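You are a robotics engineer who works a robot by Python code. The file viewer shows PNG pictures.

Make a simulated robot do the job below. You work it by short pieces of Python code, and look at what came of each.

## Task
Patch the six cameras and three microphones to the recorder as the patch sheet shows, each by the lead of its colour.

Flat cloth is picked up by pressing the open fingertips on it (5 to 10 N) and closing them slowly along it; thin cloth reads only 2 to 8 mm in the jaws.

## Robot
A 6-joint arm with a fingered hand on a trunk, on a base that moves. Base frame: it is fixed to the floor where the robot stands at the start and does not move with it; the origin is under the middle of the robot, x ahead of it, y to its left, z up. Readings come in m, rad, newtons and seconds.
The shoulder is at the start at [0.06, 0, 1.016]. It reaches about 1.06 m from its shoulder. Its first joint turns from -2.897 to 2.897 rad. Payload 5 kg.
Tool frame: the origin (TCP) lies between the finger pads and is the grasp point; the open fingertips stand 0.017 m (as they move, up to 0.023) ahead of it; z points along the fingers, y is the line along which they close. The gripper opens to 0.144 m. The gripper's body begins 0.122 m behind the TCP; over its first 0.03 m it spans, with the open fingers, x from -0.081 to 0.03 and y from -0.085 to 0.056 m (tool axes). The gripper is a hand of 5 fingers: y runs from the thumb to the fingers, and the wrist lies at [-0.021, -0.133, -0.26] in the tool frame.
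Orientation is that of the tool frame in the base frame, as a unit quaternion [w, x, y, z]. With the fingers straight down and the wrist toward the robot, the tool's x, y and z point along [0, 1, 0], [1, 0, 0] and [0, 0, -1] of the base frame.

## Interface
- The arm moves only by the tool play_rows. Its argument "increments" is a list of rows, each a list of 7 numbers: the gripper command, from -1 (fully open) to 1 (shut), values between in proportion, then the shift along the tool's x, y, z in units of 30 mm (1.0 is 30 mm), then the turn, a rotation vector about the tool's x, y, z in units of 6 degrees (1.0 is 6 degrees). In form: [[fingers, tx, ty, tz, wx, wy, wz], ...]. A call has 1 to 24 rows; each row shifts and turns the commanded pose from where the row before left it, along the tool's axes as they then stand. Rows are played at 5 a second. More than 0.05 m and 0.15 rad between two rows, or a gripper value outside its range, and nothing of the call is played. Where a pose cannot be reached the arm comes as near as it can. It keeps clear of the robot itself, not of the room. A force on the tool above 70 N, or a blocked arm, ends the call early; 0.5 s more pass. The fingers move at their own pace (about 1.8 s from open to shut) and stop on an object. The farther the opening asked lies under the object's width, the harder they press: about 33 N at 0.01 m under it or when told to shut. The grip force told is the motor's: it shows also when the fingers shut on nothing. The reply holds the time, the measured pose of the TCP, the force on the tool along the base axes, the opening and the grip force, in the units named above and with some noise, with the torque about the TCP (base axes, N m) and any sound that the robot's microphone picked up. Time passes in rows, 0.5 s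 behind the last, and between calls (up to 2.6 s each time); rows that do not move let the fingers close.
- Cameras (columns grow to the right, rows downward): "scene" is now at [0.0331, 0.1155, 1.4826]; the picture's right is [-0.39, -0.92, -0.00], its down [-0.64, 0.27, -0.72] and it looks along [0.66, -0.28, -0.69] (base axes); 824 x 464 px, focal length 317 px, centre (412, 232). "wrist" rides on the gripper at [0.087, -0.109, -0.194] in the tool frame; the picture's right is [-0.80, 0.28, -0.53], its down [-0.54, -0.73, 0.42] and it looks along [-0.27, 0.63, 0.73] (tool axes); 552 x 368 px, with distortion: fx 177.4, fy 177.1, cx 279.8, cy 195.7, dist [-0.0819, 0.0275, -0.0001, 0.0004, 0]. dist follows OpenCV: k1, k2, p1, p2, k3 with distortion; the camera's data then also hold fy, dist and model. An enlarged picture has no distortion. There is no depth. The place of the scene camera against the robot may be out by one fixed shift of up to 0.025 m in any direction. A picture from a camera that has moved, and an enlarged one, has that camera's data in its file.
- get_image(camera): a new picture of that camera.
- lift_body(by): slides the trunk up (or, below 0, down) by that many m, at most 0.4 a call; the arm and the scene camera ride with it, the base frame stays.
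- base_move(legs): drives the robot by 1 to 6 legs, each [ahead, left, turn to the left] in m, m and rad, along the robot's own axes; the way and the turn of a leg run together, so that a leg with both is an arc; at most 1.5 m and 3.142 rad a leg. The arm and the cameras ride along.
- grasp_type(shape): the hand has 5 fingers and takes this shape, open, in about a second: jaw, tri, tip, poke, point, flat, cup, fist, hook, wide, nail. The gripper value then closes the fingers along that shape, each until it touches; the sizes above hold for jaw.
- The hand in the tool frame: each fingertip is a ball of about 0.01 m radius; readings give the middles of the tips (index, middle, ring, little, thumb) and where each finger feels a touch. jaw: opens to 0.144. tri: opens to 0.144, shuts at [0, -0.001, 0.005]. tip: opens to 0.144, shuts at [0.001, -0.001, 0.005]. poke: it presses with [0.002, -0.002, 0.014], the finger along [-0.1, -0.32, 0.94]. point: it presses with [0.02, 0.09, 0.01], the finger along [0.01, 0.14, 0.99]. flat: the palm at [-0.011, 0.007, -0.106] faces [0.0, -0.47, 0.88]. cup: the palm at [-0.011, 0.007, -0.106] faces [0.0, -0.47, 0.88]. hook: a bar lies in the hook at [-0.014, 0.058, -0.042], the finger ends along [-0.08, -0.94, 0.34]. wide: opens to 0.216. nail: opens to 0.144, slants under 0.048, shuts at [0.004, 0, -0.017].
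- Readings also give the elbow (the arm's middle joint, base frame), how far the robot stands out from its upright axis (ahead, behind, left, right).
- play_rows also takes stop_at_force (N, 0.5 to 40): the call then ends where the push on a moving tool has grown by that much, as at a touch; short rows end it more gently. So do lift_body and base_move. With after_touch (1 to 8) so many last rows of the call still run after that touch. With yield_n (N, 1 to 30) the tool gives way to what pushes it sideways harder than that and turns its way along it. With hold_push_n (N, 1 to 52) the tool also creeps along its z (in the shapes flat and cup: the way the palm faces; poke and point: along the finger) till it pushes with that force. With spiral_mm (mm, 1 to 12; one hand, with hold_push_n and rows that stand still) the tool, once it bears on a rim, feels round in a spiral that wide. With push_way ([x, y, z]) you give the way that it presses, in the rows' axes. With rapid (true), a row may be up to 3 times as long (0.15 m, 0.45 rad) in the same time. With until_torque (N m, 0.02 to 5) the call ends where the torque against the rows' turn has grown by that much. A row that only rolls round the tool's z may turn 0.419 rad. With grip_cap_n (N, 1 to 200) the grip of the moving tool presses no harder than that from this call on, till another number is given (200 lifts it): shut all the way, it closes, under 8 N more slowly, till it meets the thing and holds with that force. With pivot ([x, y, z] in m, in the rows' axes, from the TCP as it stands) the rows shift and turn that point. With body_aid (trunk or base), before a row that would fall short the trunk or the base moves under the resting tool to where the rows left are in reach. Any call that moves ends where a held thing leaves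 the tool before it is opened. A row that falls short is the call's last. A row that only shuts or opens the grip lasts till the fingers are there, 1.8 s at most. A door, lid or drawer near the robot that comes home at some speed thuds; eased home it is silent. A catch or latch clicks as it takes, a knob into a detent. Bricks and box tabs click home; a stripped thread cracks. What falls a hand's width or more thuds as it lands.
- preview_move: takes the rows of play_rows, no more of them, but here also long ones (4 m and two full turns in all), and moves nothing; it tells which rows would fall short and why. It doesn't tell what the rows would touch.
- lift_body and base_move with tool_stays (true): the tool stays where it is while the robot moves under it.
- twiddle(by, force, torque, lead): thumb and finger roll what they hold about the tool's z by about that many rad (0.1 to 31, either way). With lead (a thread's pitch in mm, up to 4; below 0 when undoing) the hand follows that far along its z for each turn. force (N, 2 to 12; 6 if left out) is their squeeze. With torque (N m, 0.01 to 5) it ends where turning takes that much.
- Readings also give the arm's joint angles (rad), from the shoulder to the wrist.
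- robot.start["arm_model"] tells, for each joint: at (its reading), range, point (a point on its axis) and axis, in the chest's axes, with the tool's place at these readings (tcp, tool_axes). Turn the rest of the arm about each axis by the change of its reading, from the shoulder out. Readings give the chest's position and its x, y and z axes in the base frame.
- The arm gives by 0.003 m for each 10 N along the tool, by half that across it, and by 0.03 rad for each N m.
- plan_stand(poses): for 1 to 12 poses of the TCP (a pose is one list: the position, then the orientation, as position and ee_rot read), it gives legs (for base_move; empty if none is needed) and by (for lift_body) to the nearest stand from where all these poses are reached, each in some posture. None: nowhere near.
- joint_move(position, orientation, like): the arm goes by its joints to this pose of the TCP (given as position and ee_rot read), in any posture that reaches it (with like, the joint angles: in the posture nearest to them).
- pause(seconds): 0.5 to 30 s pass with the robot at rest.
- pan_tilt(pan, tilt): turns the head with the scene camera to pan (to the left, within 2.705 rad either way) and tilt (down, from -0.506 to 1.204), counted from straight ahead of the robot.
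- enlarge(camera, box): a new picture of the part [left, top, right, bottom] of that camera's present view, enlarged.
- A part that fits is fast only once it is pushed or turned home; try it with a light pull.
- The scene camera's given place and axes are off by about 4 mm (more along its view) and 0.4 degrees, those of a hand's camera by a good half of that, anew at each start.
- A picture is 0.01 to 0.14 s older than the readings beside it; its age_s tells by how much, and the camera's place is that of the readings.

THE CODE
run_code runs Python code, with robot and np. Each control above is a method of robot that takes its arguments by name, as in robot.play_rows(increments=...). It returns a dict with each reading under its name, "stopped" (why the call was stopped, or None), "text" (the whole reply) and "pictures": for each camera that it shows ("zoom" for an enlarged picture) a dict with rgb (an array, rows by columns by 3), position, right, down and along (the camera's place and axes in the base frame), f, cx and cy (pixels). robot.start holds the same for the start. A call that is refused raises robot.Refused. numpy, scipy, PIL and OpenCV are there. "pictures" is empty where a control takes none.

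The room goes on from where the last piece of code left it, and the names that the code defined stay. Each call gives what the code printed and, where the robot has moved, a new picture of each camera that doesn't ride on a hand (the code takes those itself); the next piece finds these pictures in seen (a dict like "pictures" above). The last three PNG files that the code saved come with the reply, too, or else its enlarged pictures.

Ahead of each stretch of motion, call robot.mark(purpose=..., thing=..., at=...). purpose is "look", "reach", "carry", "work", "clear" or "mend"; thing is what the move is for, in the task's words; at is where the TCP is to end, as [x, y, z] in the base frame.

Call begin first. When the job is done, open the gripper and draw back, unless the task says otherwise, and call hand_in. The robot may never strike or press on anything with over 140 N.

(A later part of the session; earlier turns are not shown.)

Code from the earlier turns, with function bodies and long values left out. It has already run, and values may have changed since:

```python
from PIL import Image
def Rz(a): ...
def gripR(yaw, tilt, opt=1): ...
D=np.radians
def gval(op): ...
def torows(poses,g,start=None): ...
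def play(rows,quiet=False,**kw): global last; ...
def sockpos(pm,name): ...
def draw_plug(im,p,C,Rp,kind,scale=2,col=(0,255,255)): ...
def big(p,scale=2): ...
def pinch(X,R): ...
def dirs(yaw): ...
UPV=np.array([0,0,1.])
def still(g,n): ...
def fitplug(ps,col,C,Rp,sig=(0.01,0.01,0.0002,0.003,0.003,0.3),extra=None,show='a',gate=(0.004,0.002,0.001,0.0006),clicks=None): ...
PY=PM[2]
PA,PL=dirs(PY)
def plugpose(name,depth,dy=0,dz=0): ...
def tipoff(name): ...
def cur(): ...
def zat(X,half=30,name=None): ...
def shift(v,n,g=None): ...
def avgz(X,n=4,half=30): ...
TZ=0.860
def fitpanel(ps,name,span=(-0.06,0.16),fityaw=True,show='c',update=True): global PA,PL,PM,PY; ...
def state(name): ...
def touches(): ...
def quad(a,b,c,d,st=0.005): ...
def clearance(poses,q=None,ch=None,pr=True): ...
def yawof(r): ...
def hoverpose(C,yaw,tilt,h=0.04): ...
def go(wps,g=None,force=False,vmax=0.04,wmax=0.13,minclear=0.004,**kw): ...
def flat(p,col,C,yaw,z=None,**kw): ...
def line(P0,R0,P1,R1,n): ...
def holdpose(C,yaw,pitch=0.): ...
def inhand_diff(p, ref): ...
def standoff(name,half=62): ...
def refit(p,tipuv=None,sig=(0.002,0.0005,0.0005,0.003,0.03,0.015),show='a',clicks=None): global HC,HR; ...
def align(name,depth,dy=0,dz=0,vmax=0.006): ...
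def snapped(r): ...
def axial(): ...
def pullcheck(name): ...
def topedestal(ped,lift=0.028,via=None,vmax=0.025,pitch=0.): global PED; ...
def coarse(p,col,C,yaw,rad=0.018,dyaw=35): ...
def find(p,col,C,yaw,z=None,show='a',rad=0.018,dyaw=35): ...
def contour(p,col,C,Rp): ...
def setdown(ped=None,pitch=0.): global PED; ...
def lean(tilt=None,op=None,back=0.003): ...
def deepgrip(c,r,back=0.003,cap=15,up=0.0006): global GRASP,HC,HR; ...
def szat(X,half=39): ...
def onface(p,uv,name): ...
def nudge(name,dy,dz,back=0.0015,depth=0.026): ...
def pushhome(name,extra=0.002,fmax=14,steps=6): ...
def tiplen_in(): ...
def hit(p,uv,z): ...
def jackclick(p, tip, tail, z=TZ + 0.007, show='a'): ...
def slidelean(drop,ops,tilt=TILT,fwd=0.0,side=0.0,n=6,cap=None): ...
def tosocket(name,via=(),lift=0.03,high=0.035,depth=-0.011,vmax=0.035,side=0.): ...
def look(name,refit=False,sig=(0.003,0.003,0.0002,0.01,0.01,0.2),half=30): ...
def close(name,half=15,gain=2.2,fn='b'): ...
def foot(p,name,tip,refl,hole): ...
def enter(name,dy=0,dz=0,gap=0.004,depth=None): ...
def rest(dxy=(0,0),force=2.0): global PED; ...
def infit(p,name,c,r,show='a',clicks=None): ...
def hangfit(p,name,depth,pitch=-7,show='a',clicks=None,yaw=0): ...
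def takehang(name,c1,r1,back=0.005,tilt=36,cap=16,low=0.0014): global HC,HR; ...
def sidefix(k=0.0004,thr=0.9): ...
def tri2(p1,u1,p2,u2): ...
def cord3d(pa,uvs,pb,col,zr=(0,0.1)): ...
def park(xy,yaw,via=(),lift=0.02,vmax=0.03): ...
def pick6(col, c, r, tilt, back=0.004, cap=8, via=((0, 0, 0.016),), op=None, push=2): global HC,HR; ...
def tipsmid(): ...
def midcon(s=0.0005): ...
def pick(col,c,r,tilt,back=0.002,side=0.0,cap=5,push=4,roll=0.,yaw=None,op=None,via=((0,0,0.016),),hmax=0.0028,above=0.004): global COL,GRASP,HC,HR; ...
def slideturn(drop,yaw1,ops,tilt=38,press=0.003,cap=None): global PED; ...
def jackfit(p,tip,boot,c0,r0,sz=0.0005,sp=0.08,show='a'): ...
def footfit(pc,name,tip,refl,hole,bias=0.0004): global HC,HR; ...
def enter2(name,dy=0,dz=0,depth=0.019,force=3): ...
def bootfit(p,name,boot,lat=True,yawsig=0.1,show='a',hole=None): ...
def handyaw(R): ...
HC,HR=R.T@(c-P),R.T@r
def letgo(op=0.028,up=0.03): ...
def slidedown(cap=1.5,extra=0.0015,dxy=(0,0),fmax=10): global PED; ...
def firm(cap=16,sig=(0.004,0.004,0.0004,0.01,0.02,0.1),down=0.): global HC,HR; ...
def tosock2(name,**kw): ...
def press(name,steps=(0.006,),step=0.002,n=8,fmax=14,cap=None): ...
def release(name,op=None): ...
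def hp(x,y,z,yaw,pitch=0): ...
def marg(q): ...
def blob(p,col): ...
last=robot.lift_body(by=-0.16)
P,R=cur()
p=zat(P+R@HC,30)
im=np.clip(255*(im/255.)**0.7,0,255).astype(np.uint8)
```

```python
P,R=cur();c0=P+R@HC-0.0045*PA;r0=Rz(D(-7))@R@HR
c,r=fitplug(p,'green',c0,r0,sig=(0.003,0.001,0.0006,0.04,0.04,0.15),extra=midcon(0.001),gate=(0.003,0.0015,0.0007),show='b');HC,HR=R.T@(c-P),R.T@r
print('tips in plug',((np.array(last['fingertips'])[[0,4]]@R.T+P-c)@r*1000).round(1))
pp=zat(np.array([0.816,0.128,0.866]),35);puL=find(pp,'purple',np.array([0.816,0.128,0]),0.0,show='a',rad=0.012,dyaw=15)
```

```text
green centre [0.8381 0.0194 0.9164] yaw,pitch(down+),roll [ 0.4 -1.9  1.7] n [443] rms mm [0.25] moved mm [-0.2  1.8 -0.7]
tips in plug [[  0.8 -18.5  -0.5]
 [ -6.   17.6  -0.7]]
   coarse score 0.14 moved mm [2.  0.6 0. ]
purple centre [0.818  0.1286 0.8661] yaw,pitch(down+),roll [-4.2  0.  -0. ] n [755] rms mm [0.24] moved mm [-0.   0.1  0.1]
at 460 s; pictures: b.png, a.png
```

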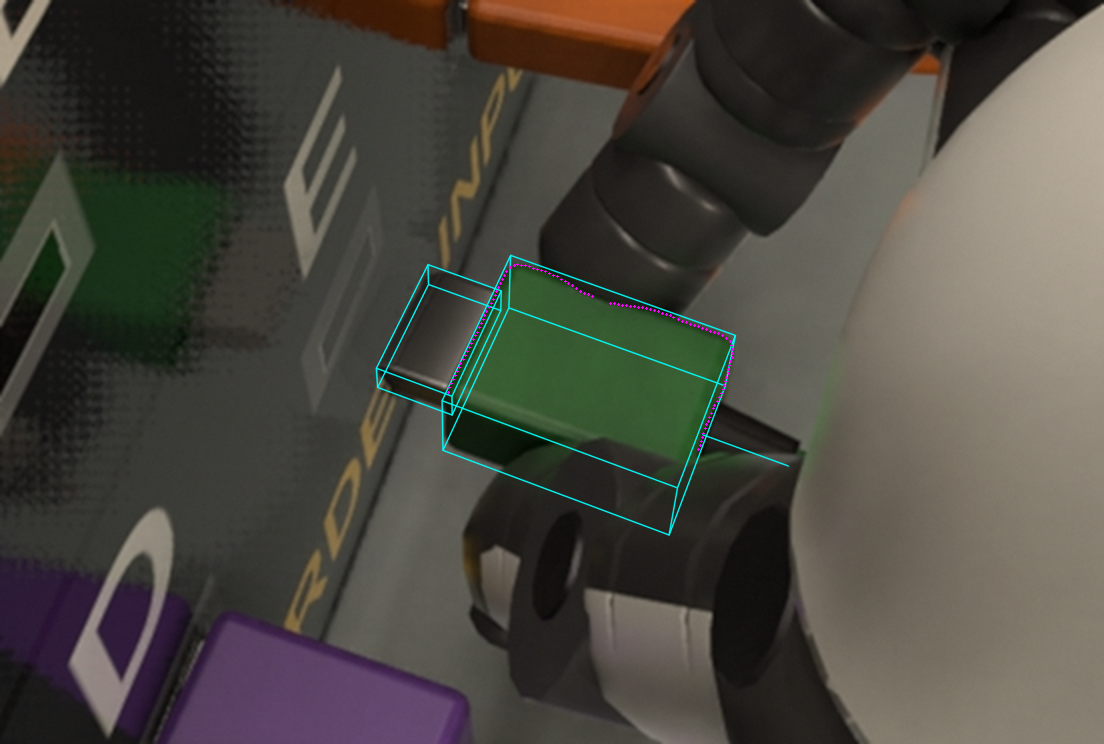

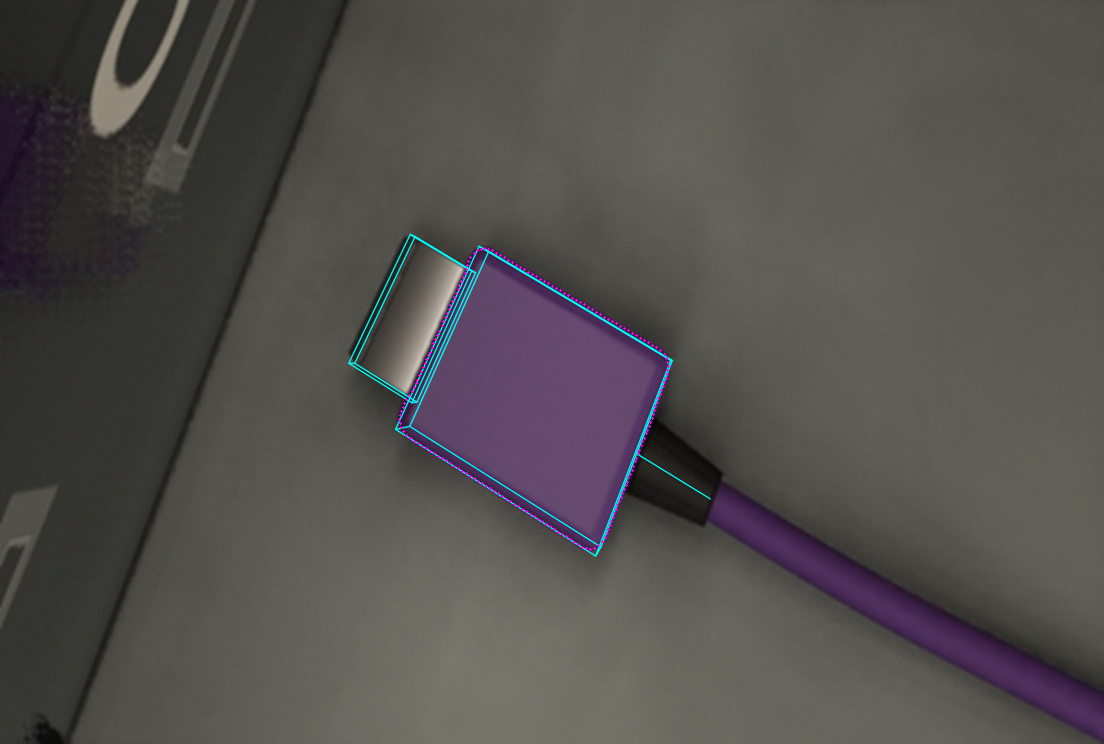

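```python
pcP,prP=puL;py=yawof(prP);Cp=np.r_[pcP[:2],TZ+0.018]+0.0012*dirs(py)[0];PED=(Cp,py)
robot.mark(purpose='mend',thing='green plug, rested on the flat purple plug for a square grip',at=list(map(float,holdpose(Cp,py)[0])))
P,R=cur()
r_=go([(P-PA*0.022+UPV*0.028,R),holdpose(np.array([0.806,0.112,0.946]),py),holdpose(Cp+0.03*UPV-0.002*PA,py),holdpose(Cp+0.004*UPV,py)],g=1,vmax=0.022,grip_cap_n=8);touches()
p=zat(Cp,32);P,R=cur();im=big(p);im=np.clip(255*(im/255.)**0.7,0,255).astype(np.uint8);draw_plug(im,p,P+R@HC,R@HR,'h');draw_plug(im,p,pcP,prP,'h',col=(255,255,0));Image.fromarray(im).save('a.png');print('over pedestal by mm',((P+R@HC-Cp)*1000).round(1))
```

```text
ikerr 0.0000 maxdj 0.07 q [-0.41  0.77  0.    1.25 -1.28  1.36  2.18] j2min 0.54 {'panel': (0.026, 'itip', 0), 'table': (0.029, 'iDIP', 10)}
t 462.6 | position [0.8176, 0.127, 0.8862] | ee_rot [0.002, 0.966, -0.005, 0.259] | ft_force [0.3, -0.2, -0.5] | ft_torque [0.01, 0.02, 0.02] | opening 0.0113 | finger_force 3.4 | joint angles [-0.405, 0.775, 0.0, 1.244, -1.279, 1.358, 2.182]
   > touch: [[0.0011, 0.0072, 0.006], -, -, -, [-0.004, -0.012, 0.005]]
   > joints allow a turn about the tool's z of: [1.222, -1.571]
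   tips [0.0013, 0.0144, 0.0061] [-0.0043, -0.0201, 0.0042] stopped: None
   tips [[0.8216, 0.1126, 0.8816], [0.8162, 0.1471, 0.8804]] touch [(0, [0.8215, 0.1198, 0.8816]), (4, [0.8168, 0.139, 0.8799])]
over pedestal by mm [1.7 1.5 3.4]
at 463 s; pictures: scene, a.png
```

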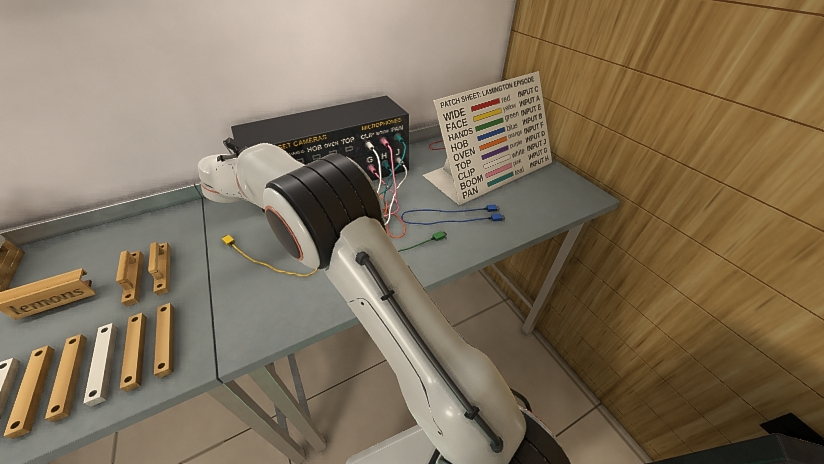

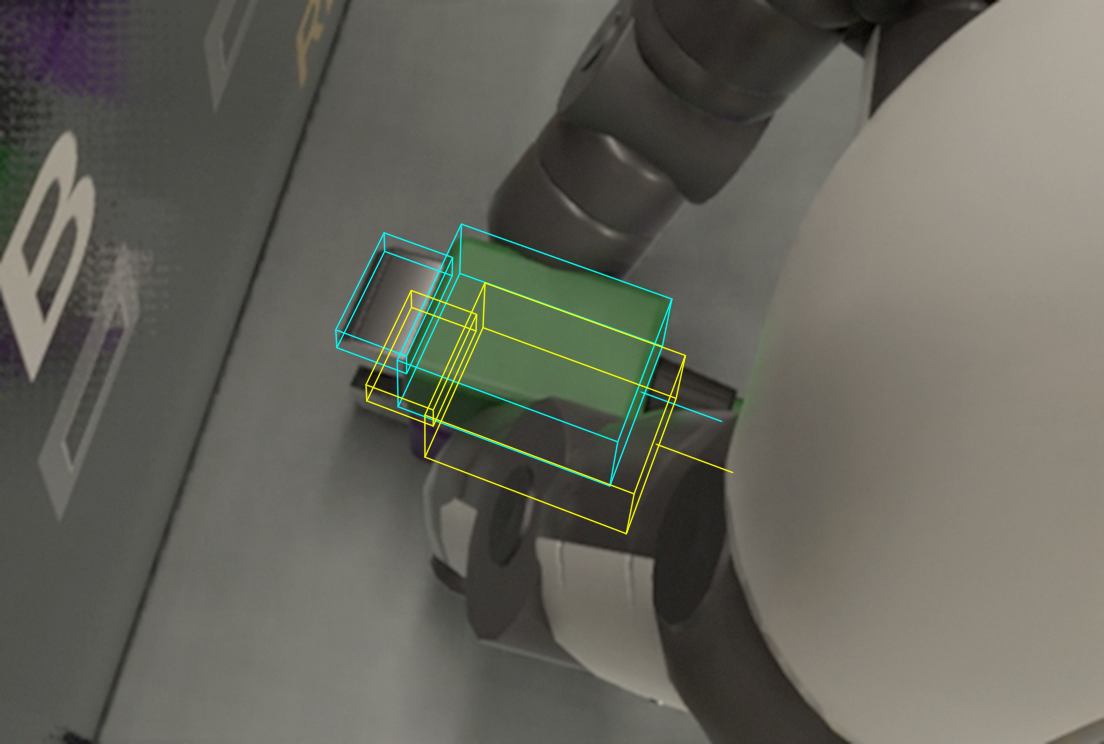

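```python
r_=play(shift(np.array([0,-0.0015,-0.001]),1)+shift(-UPV*0.005,3),stop_at_force=1.5,quiet=True);P,R=cur();print(bool(r_['stopped']),last['ft_force'],'plug',(P+R@HC).round(4));touches()
p=zat(Cp+0.006*PA,26);c,r=fitplug(p,'green',np.r_[(P+R@HC)[:2],Cp[2]],R@HR,sig=(0.003,0.002,0.0004,0.02,0.03,0.1),extra=midcon(0.001),gate=(0.003,0.0015,0.0007),show='b')
def regrip(c,yaw,back=0.004,tilt=36,lead=-4,op=0.0215,cap=5,dz=0.):
    a,lf=dirs(yaw);tg=pinch(c-back*a+dz*UPV+0.0003*lf,gripR(yaw+D(lead),D(tilt)));P,R=cur()
    ps=line(P,R,*tg,2);clearance(ps)
    rows=torows(ps,gval(op))+still(gval(op),1)+still(1,2)
    play(rows,grip_cap_n=cap,quiet=True);touches();print('   F',last['ft_force'],'grip',last['finger_force'],last['fingertips'][0],last['fingertips'][4])
```

```text
True [-0.2, 0.6, 1.1] plug [0.8225 0.1297 0.8797]
   tips [[0.8227, 0.1126, 0.8793], [0.8173, 0.1471, 0.8781]] touch [(0, [0.8229, 0.1187, 0.879]), (4, [0.8177, 0.1387, 0.8778])]
green centre [0.8214 0.1286 0.8783] yaw,pitch(down+),roll [-1.7  0.8 -0.1] n [556] rms mm [0.22] moved mm [-1.  -1.2  0.3]
at 464 s; pictures: scene, b.png
```

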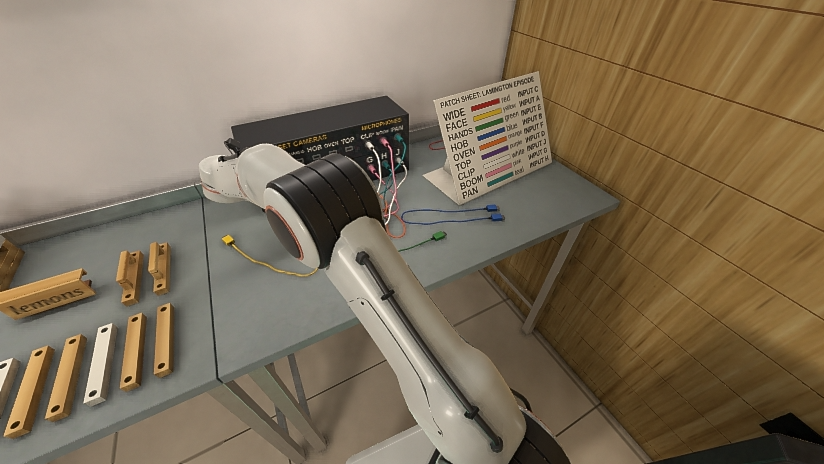

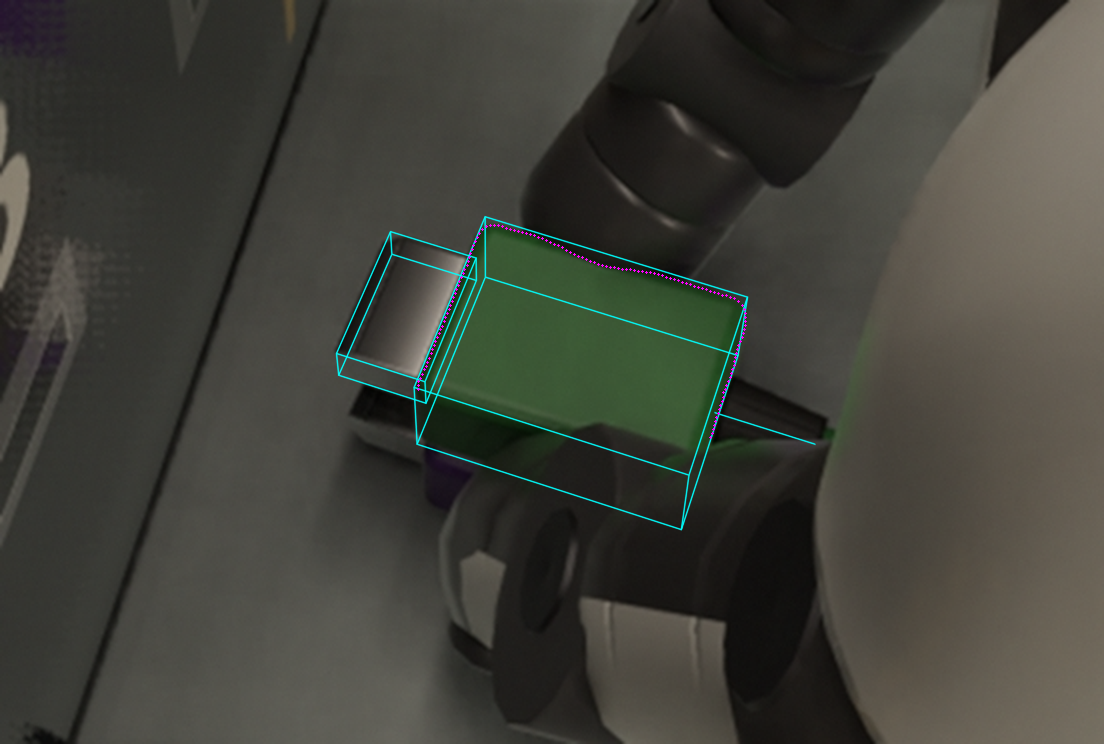

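```python
def regrip(c,yaw,back=0.004,tilt=36,lead=-4,op=0.0215,cap=5,dz=0.):
    a,lf=dirs(yaw);tg=pinch(c-back*a+dz*UPV+0.0003*lf,gripR(yaw+D(lead),D(tilt)));P,R=cur()
    ps=line(P,R,*tg,2);clearance(ps)
    rows=still(gval(op),1)+torows(ps,gval(op))+still(1,2)
    play(rows,grip_cap_n=cap,quiet=True);touches();print('   F',last['ft_force'],'grip',last['finger_force'],last['fingertips'][0],last['fingertips'][4])
cg=np.array([0.8214,0.1284,0.8782])
regrip(cg,D(-3),back=0.0035,lead=-4)
p=zat(Cp+0.006*PA,26);c,r=fitplug(p,'green',cg,Rz(D(-3)),sig=(0.004,0.003,0.0004,0.02,0.03,0.1),extra=midcon(0.001),gate=(0.003,0.0015,0.0007),show='b')
P,R=cur();print('tips in plug',((np.array(last['fingertips'])[[0,4]]@R.T+P-c)@r*1000).round(1))
```

```text
ikerr 0.0000 maxdj 0.09 q [-0.44  0.8   0.    1.26 -1.36  1.41  2.37] j2min 0.78 {'panel': (0.028, 'ttip', 1), 'table': (0.024, 'iDIP', 1)}
   tips [[0.8162, 0.1103, 0.8769], [0.819, 0.1475, 0.8775]] touch [(0, [0.816, 0.1177, 0.8772]), (4, [0.8194, 0.1383, 0.8772])]
   F [-0.5, -0.5, -0.3] grip 4.7 [0.0008, 0.0171, 0.0057] [-0.0003, -0.0201, 0.0043]
green centre [0.8218 0.1277 0.8781] yaw,pitch(down+),roll [ 3.1 -0.6 -0.1] n [683] rms mm [0.12] moved mm [ 0.4 -0.7 -0.1]
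tips in plug [[ -6.4 -17.3  -1.4]
 [ -1.6  19.6  -0.8]]
at 467 s; pictures: scene, b.png
```

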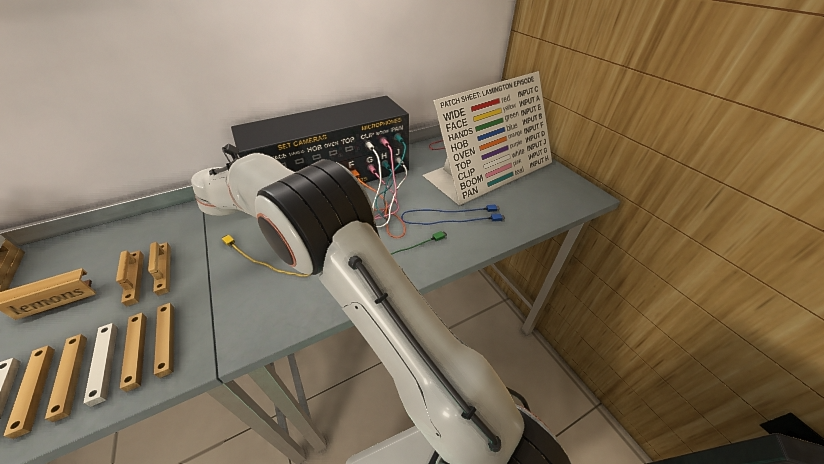

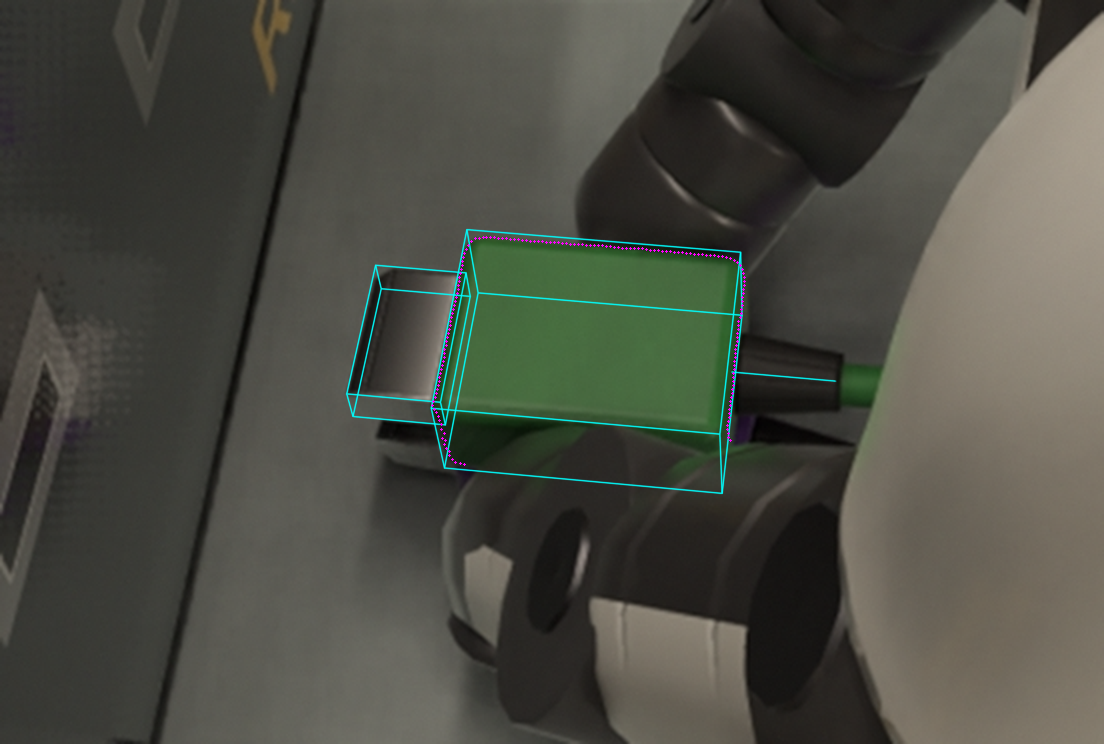

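```python
P,R=cur();HC,HR=R.T@(c-P),R.T@r;PED=(np.r_[c[:2],Cp[2]],yawof(r))
p,c,r=firm(cap=16);print(last['fingertips'][0],last['fingertips'][4])
p,c,r=tosock2('E',lift=0.066,high=0.032,via=[holdpose(np.array([0.812,0.065,0.955]),PY)],depth=-0.008,vmax=0.025)
```

```text
grip 15.4 F [0.4, -0.5, 0.2]
green centre [0.8216 0.1271 0.878 ] yaw,pitch(down+),roll [ 2.2 -0.4  0. ] n [654] rms mm [0.14] moved mm [-0.2 -1.7  0. ]
   tips mid in plug [-3.7  1.  -0.4] in-hand tilt 35.0
[0.0008, 0.0171, 0.0057] [0.0008, -0.0188, 0.0035]
ikerr 0.0000 maxdj 0.06 q [-0.26  0.67  0.    1.38 -1.33  1.2   2.3 ] j2min 0.58 {'panel': (0.02, 'ttip', 10), 'table': (0.032, 'iDIP', 0)}
None
pinch-socket [-35.    0.9  -0. ] F [-0.1  0.4 -1.1] T [0.02, -0.03, 0.06] grip 16.6 op 0.0153 tips [0.0008 0.0171 0.0057] [ 0.0008 -0.0188  0.0035] []
panel fit at E back -0.1 left 0.5 mm, yaw 5.12 deg, corr 0.66
tip-socket mm [-9.  -0.8  0.9]
grip 16.6
green centre [0.8384 0.0167 0.9167] yaw,pitch(down+),roll [4.8 0.1 0.3] n [531] rms mm [0.16] moved mm [-0.1  0.   0.1]
[-9.  -0.9  0.9] [-0.3  0.1  0.3]
at 470 s; pictures: scene, c.png, a.png, b.png
```

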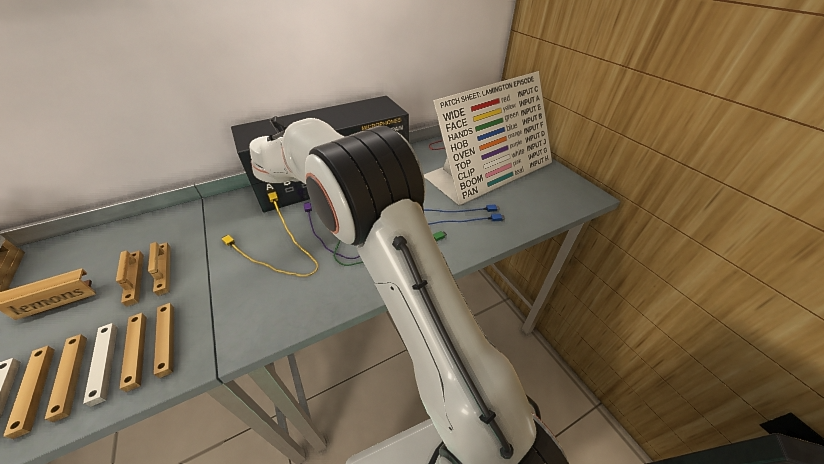

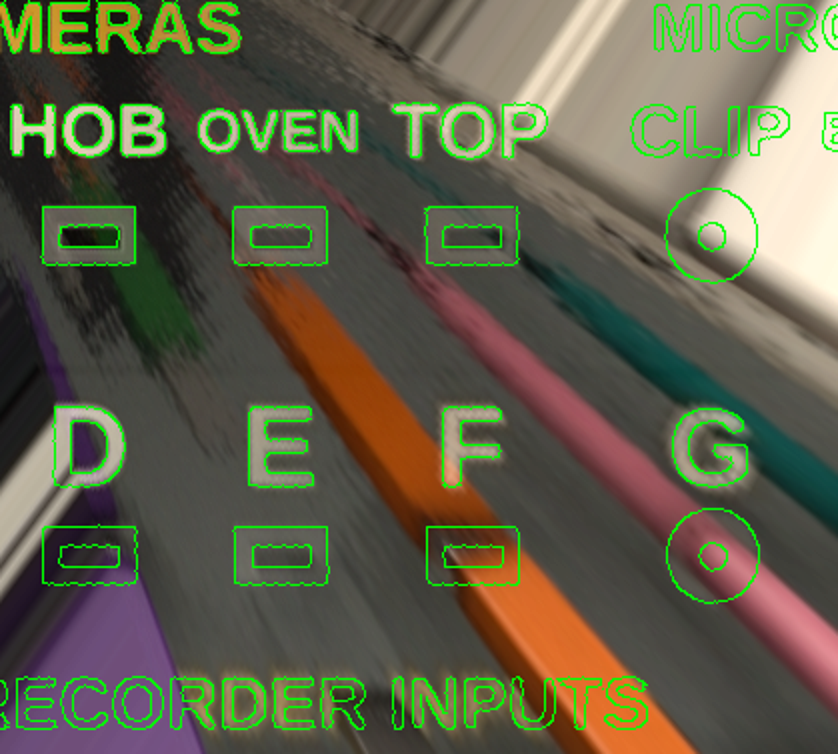

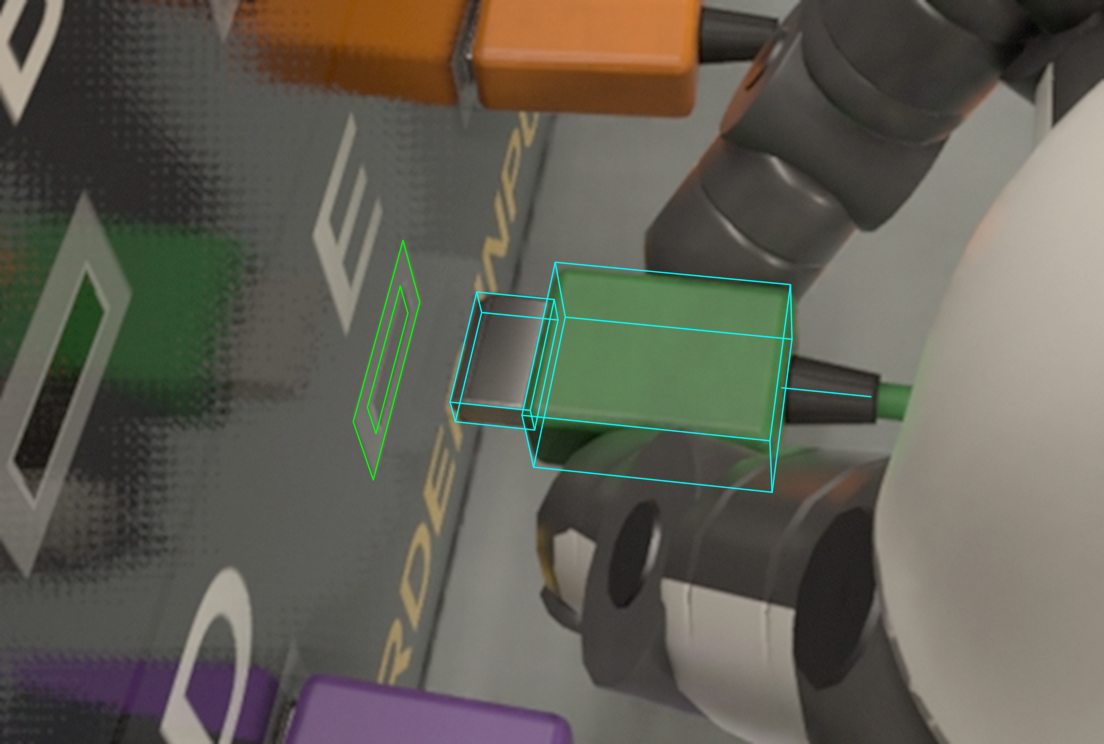

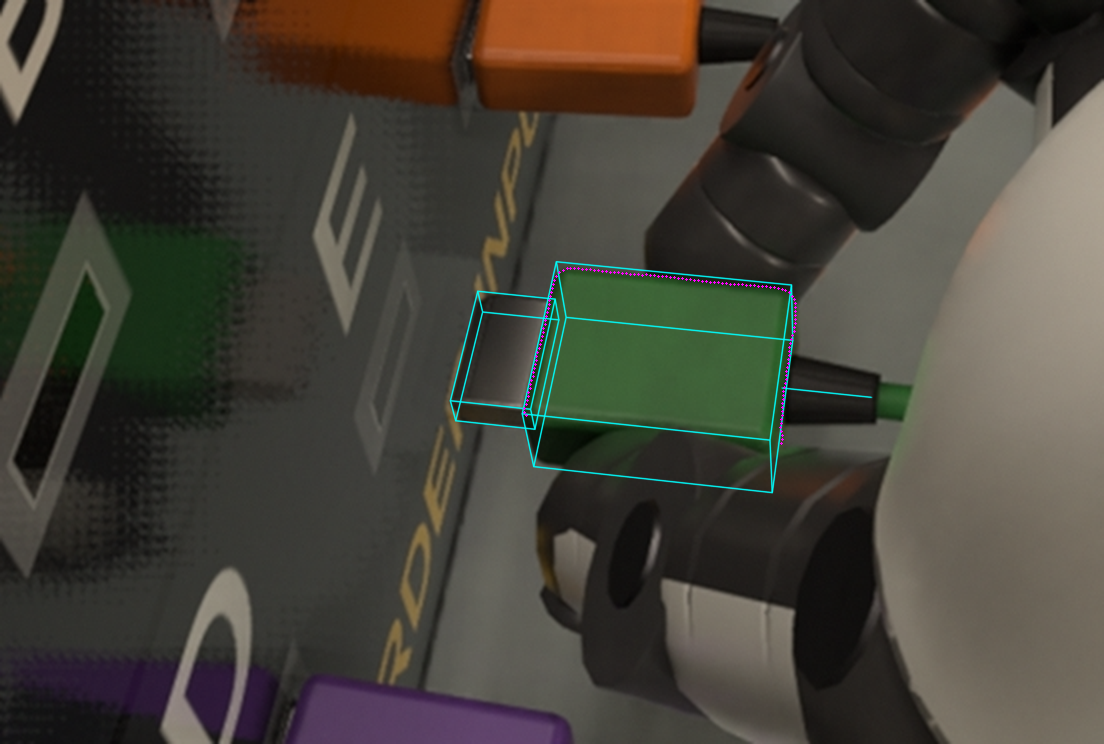

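```python
robot.mark(purpose='work',thing='green plug into E',at=list(map(float,plugpose('E',0.009)[0])))
play(shift(PA*0.005-UPV*0.0016,2)+still(1,1),quiet=True);print(tipoff('E').round(1));pc=close('E')
```

```text
[-3.6 -1.5 -0.5]
at 471 s; pictures: scene, b.png
```

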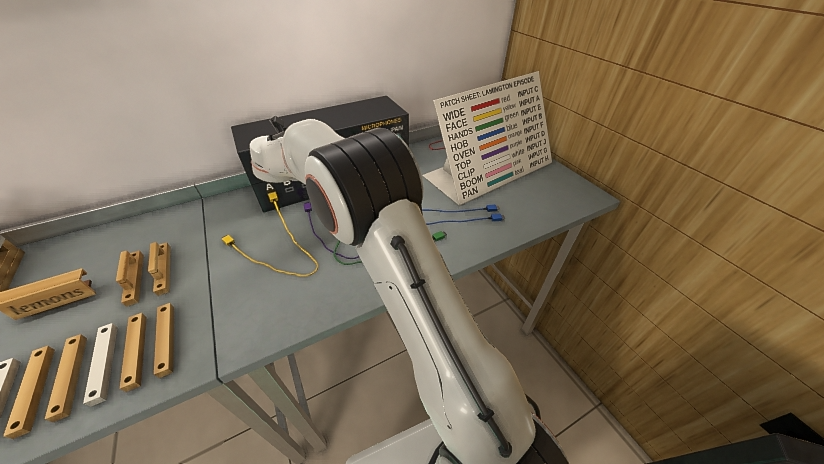

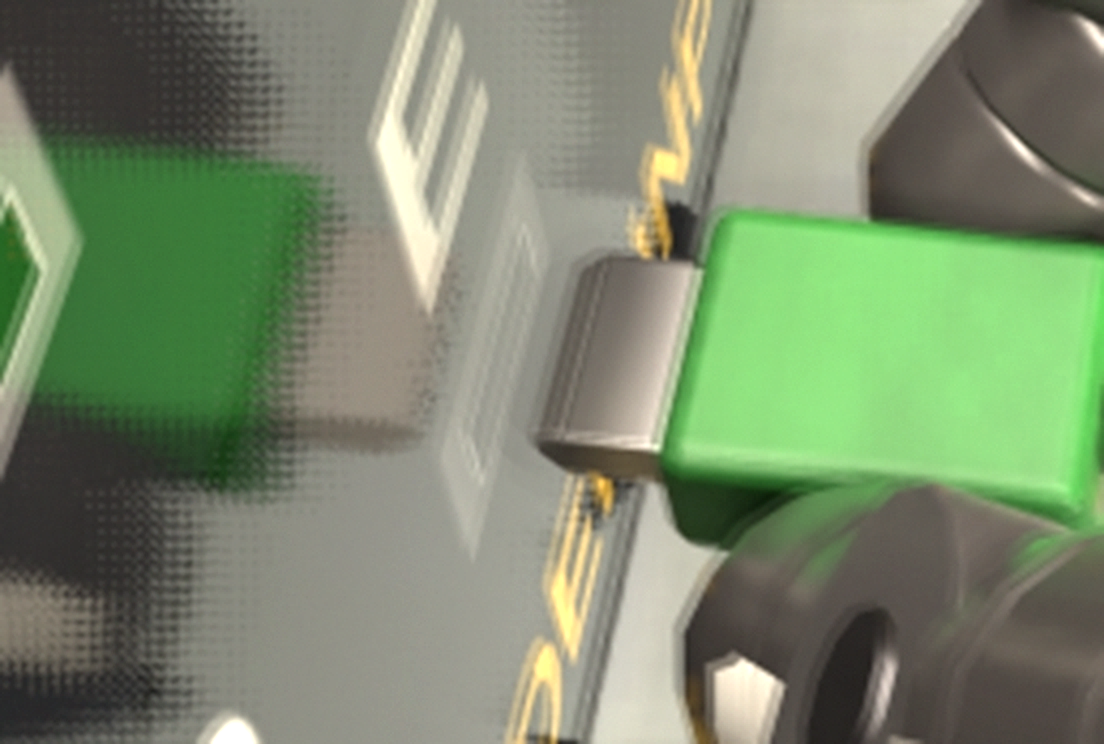

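```python
e=foot(pc,'E',(559,353),(443,342),(497,355))
def press2(name,steps=((0.006,0.0015),(0.003,0.0003),(0.002,0),(0.002,0),(0.002,0),(0.0015,0)),fmax=13.5,cap=None):
    t0=last['fingertips'][4][0]-last['fingertips'][0][0]
    for i,(d,l) in enumerate(steps):
        Fz=last['ft_force'][2];dz=np.clip(Fz*0.0004,-0.001,0.001)*(abs(Fz)>1.2)
        r_=play(shift(PA*d+PL*l+UPV*dz,max(1,int(round(d/0.003)))),quiet=True,**({'grip_cap_n':cap} if cap and i==0 else {}));state(name)
        if snapped(r_): print('snap',tipoff(name).round(1));return True
        if -axial()>fmax or last['fingertips'][4][0]-last['fingertips'][0][0]-t0<-0.0045: break
    print('NO SNAP',tipoff(name).round(1));return False
r=enter('E',0.0006,0.0,gap=0.004)
if tipoff('E')[0]>0.3: ok=press2('E',steps=((0.006,0.0015),))
pc=close('E',half=22,gain=1.8)
```

```text
foot-hole mm [ 0.  -0.9 -0.5]
True [ 2.3 -1.3 -1.2]
pinch-socket [-23.5  -0.1  -1.9] F [-0.8 -0.3 -0.9] T [-0.01, 0.02, 0.01] grip 16.3 op 0.0153 tips [0.0008 0.0171 0.0057] [ 0.0008 -0.0188  0.0035] []
pinch-socket [-21.2   0.5   0.4] F [-8.9 -1.7 -0.3] T [-0.04, 0.03, -0.04] grip 15.7 op 0.0155 tips [0.0012 0.0173 0.0058] [-0.0013 -0.0182  0.0041] []
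NO SNAP [ 4.6 -0.9  1.1]
  (camera and reading differ by mm [ 0.8  0.6 -2.8] )
  (camera and reading differ by mm [ 0.8  0.6 -2.8] )
  (camera and reading differ by mm [ 0.8  0.6 -2.8] )
at 474 s; pictures: scene, b.png
```

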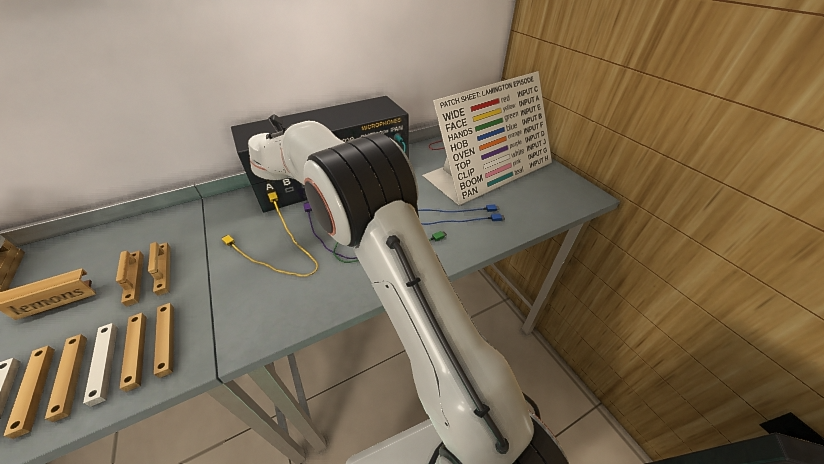

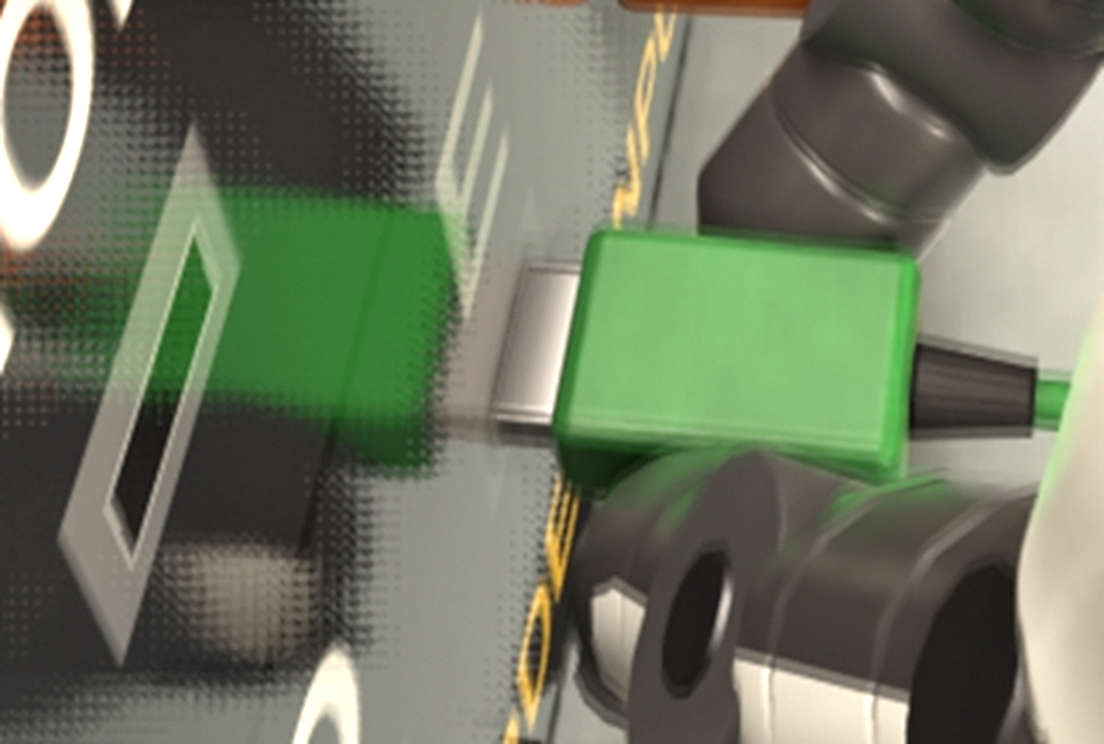

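```python
ok=press2('E',steps=((0.003,0.0004),(0.002,0.0),(0.002,0),(0.0015,0)))
pc=close('E',half=22,gain=1.8)
```

```text
pinch-socket [-18.3   0.7  -1. ] F [-10.   -1.5  -0.1] T [0.04, 0.02, -0.03] grip 15.7 op 0.0156 tips [0.0012 0.0173 0.0058] [-0.0029 -0.017   0.0029] []
pinch-socket [-15.5   1.6  -2.2] F [-10.5  -0.3   0.2] T [0.0, 0.03, -0.03] grip 15.9 op 0.0148 tips [0.0012 0.0173 0.0058] [-0.0017 -0.0164  0.0038] ['heard: snap']
snap [10.3  0.3 -1.5]
at 475 s; pictures: scene, b.png
```

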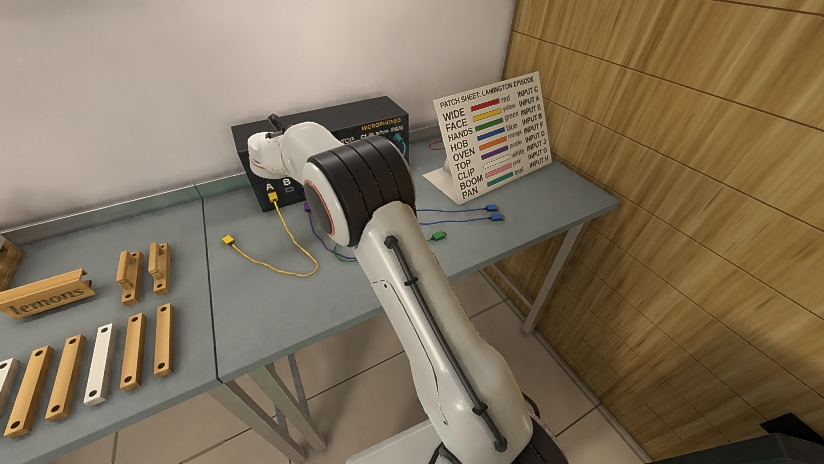

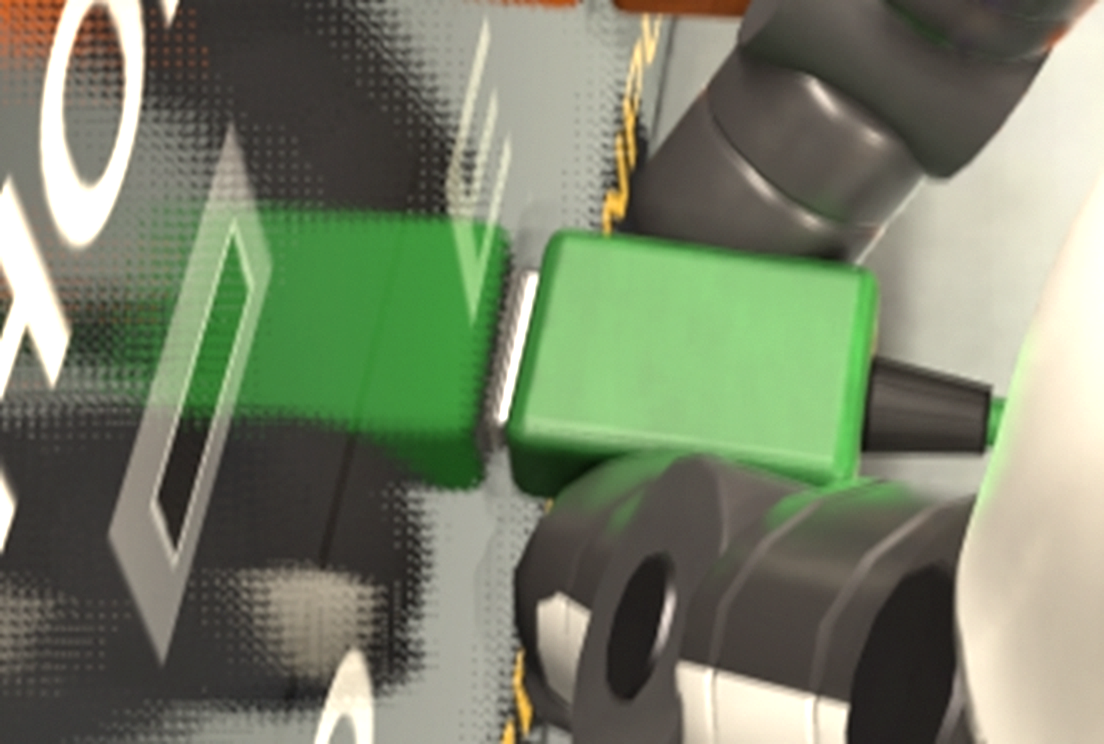

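```python
pc0=pc
r_=play(shift(PA*0.0016,1),quiet=True);state('E');pc=close('E',half=22,gain=1.8)
```

```text
pinch-socket [-14.6   1.8  -1.3] F [-10.5  -1.3   0.7] T [0.01, 0.01, -0.03] grip 15.9 op 0.0148 tips [0.0012 0.0173 0.0058] [-0.0017 -0.0164  0.0038] []
at 475 s; pictures: scene, b.png
```

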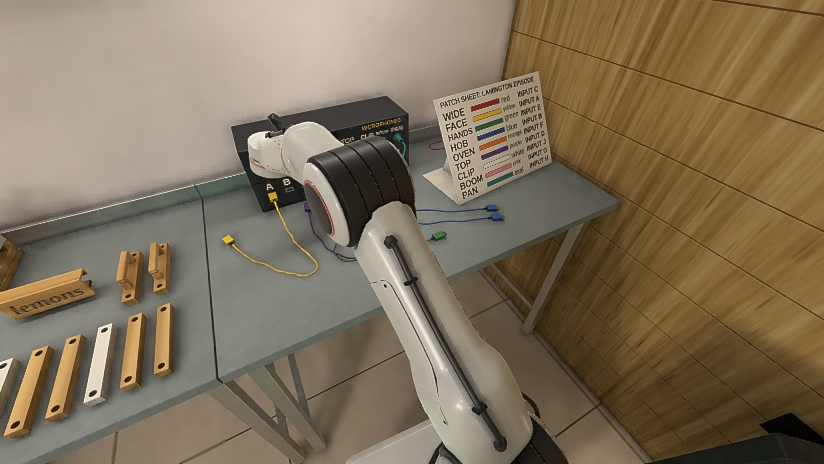

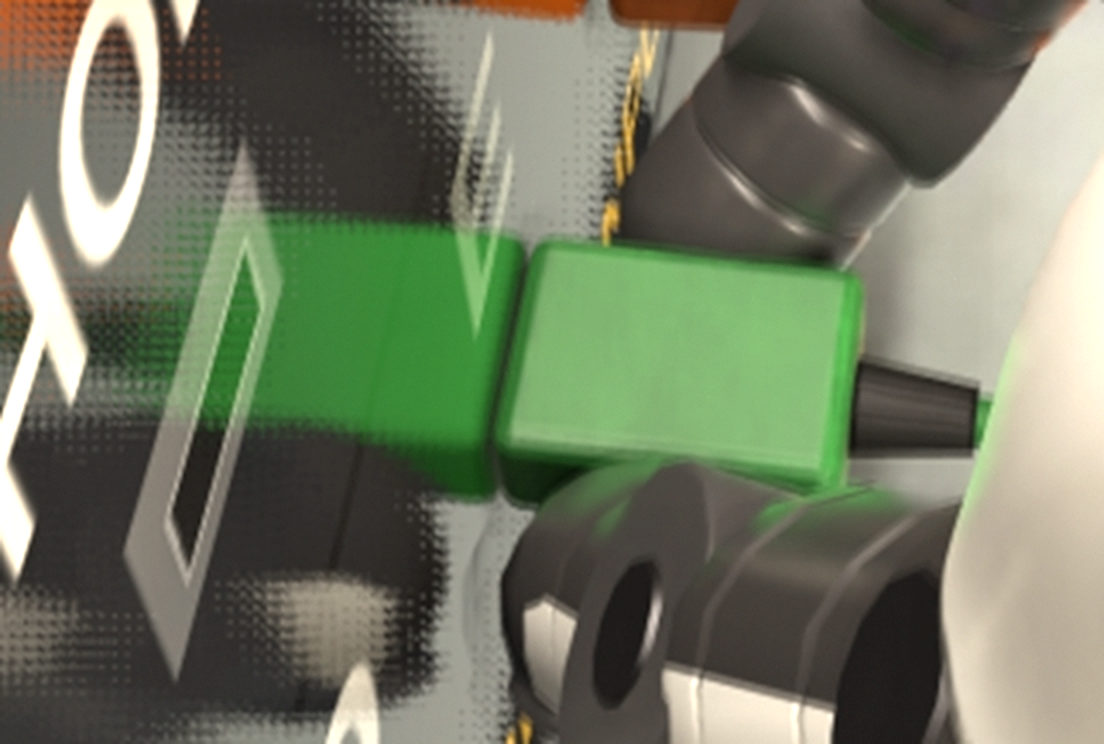

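```python
print(pullcheck('E'))
pc=close('E',half=22,gain=1.8,fn='a')
p=avgz(sockpos(PM,'G')+0.0*PL,4,34);im=big(p);Image.fromarray(np.clip(im*1.8,0,255).astype(np.uint8)).save('b.png')
p=avgz(sockpos(PM,'BOOM')+0.0*PL,4,34);im=big(p);Image.fromarray(np.clip(im*1.8,0,255).astype(np.uint8)).save('c.png')
```

```text
pinch-socket [-16.2   1.9  -1.4] F [ 3.  -1.2 -0.7] T [-0.02, -0.05, 0.04] grip 15.9 op 0.0147 tips [0.0012 0.0173 0.0058] [-0.0002 -0.0178  0.0041] []
True
at 476 s; pictures: scene, a.png, b.png, c.png
```

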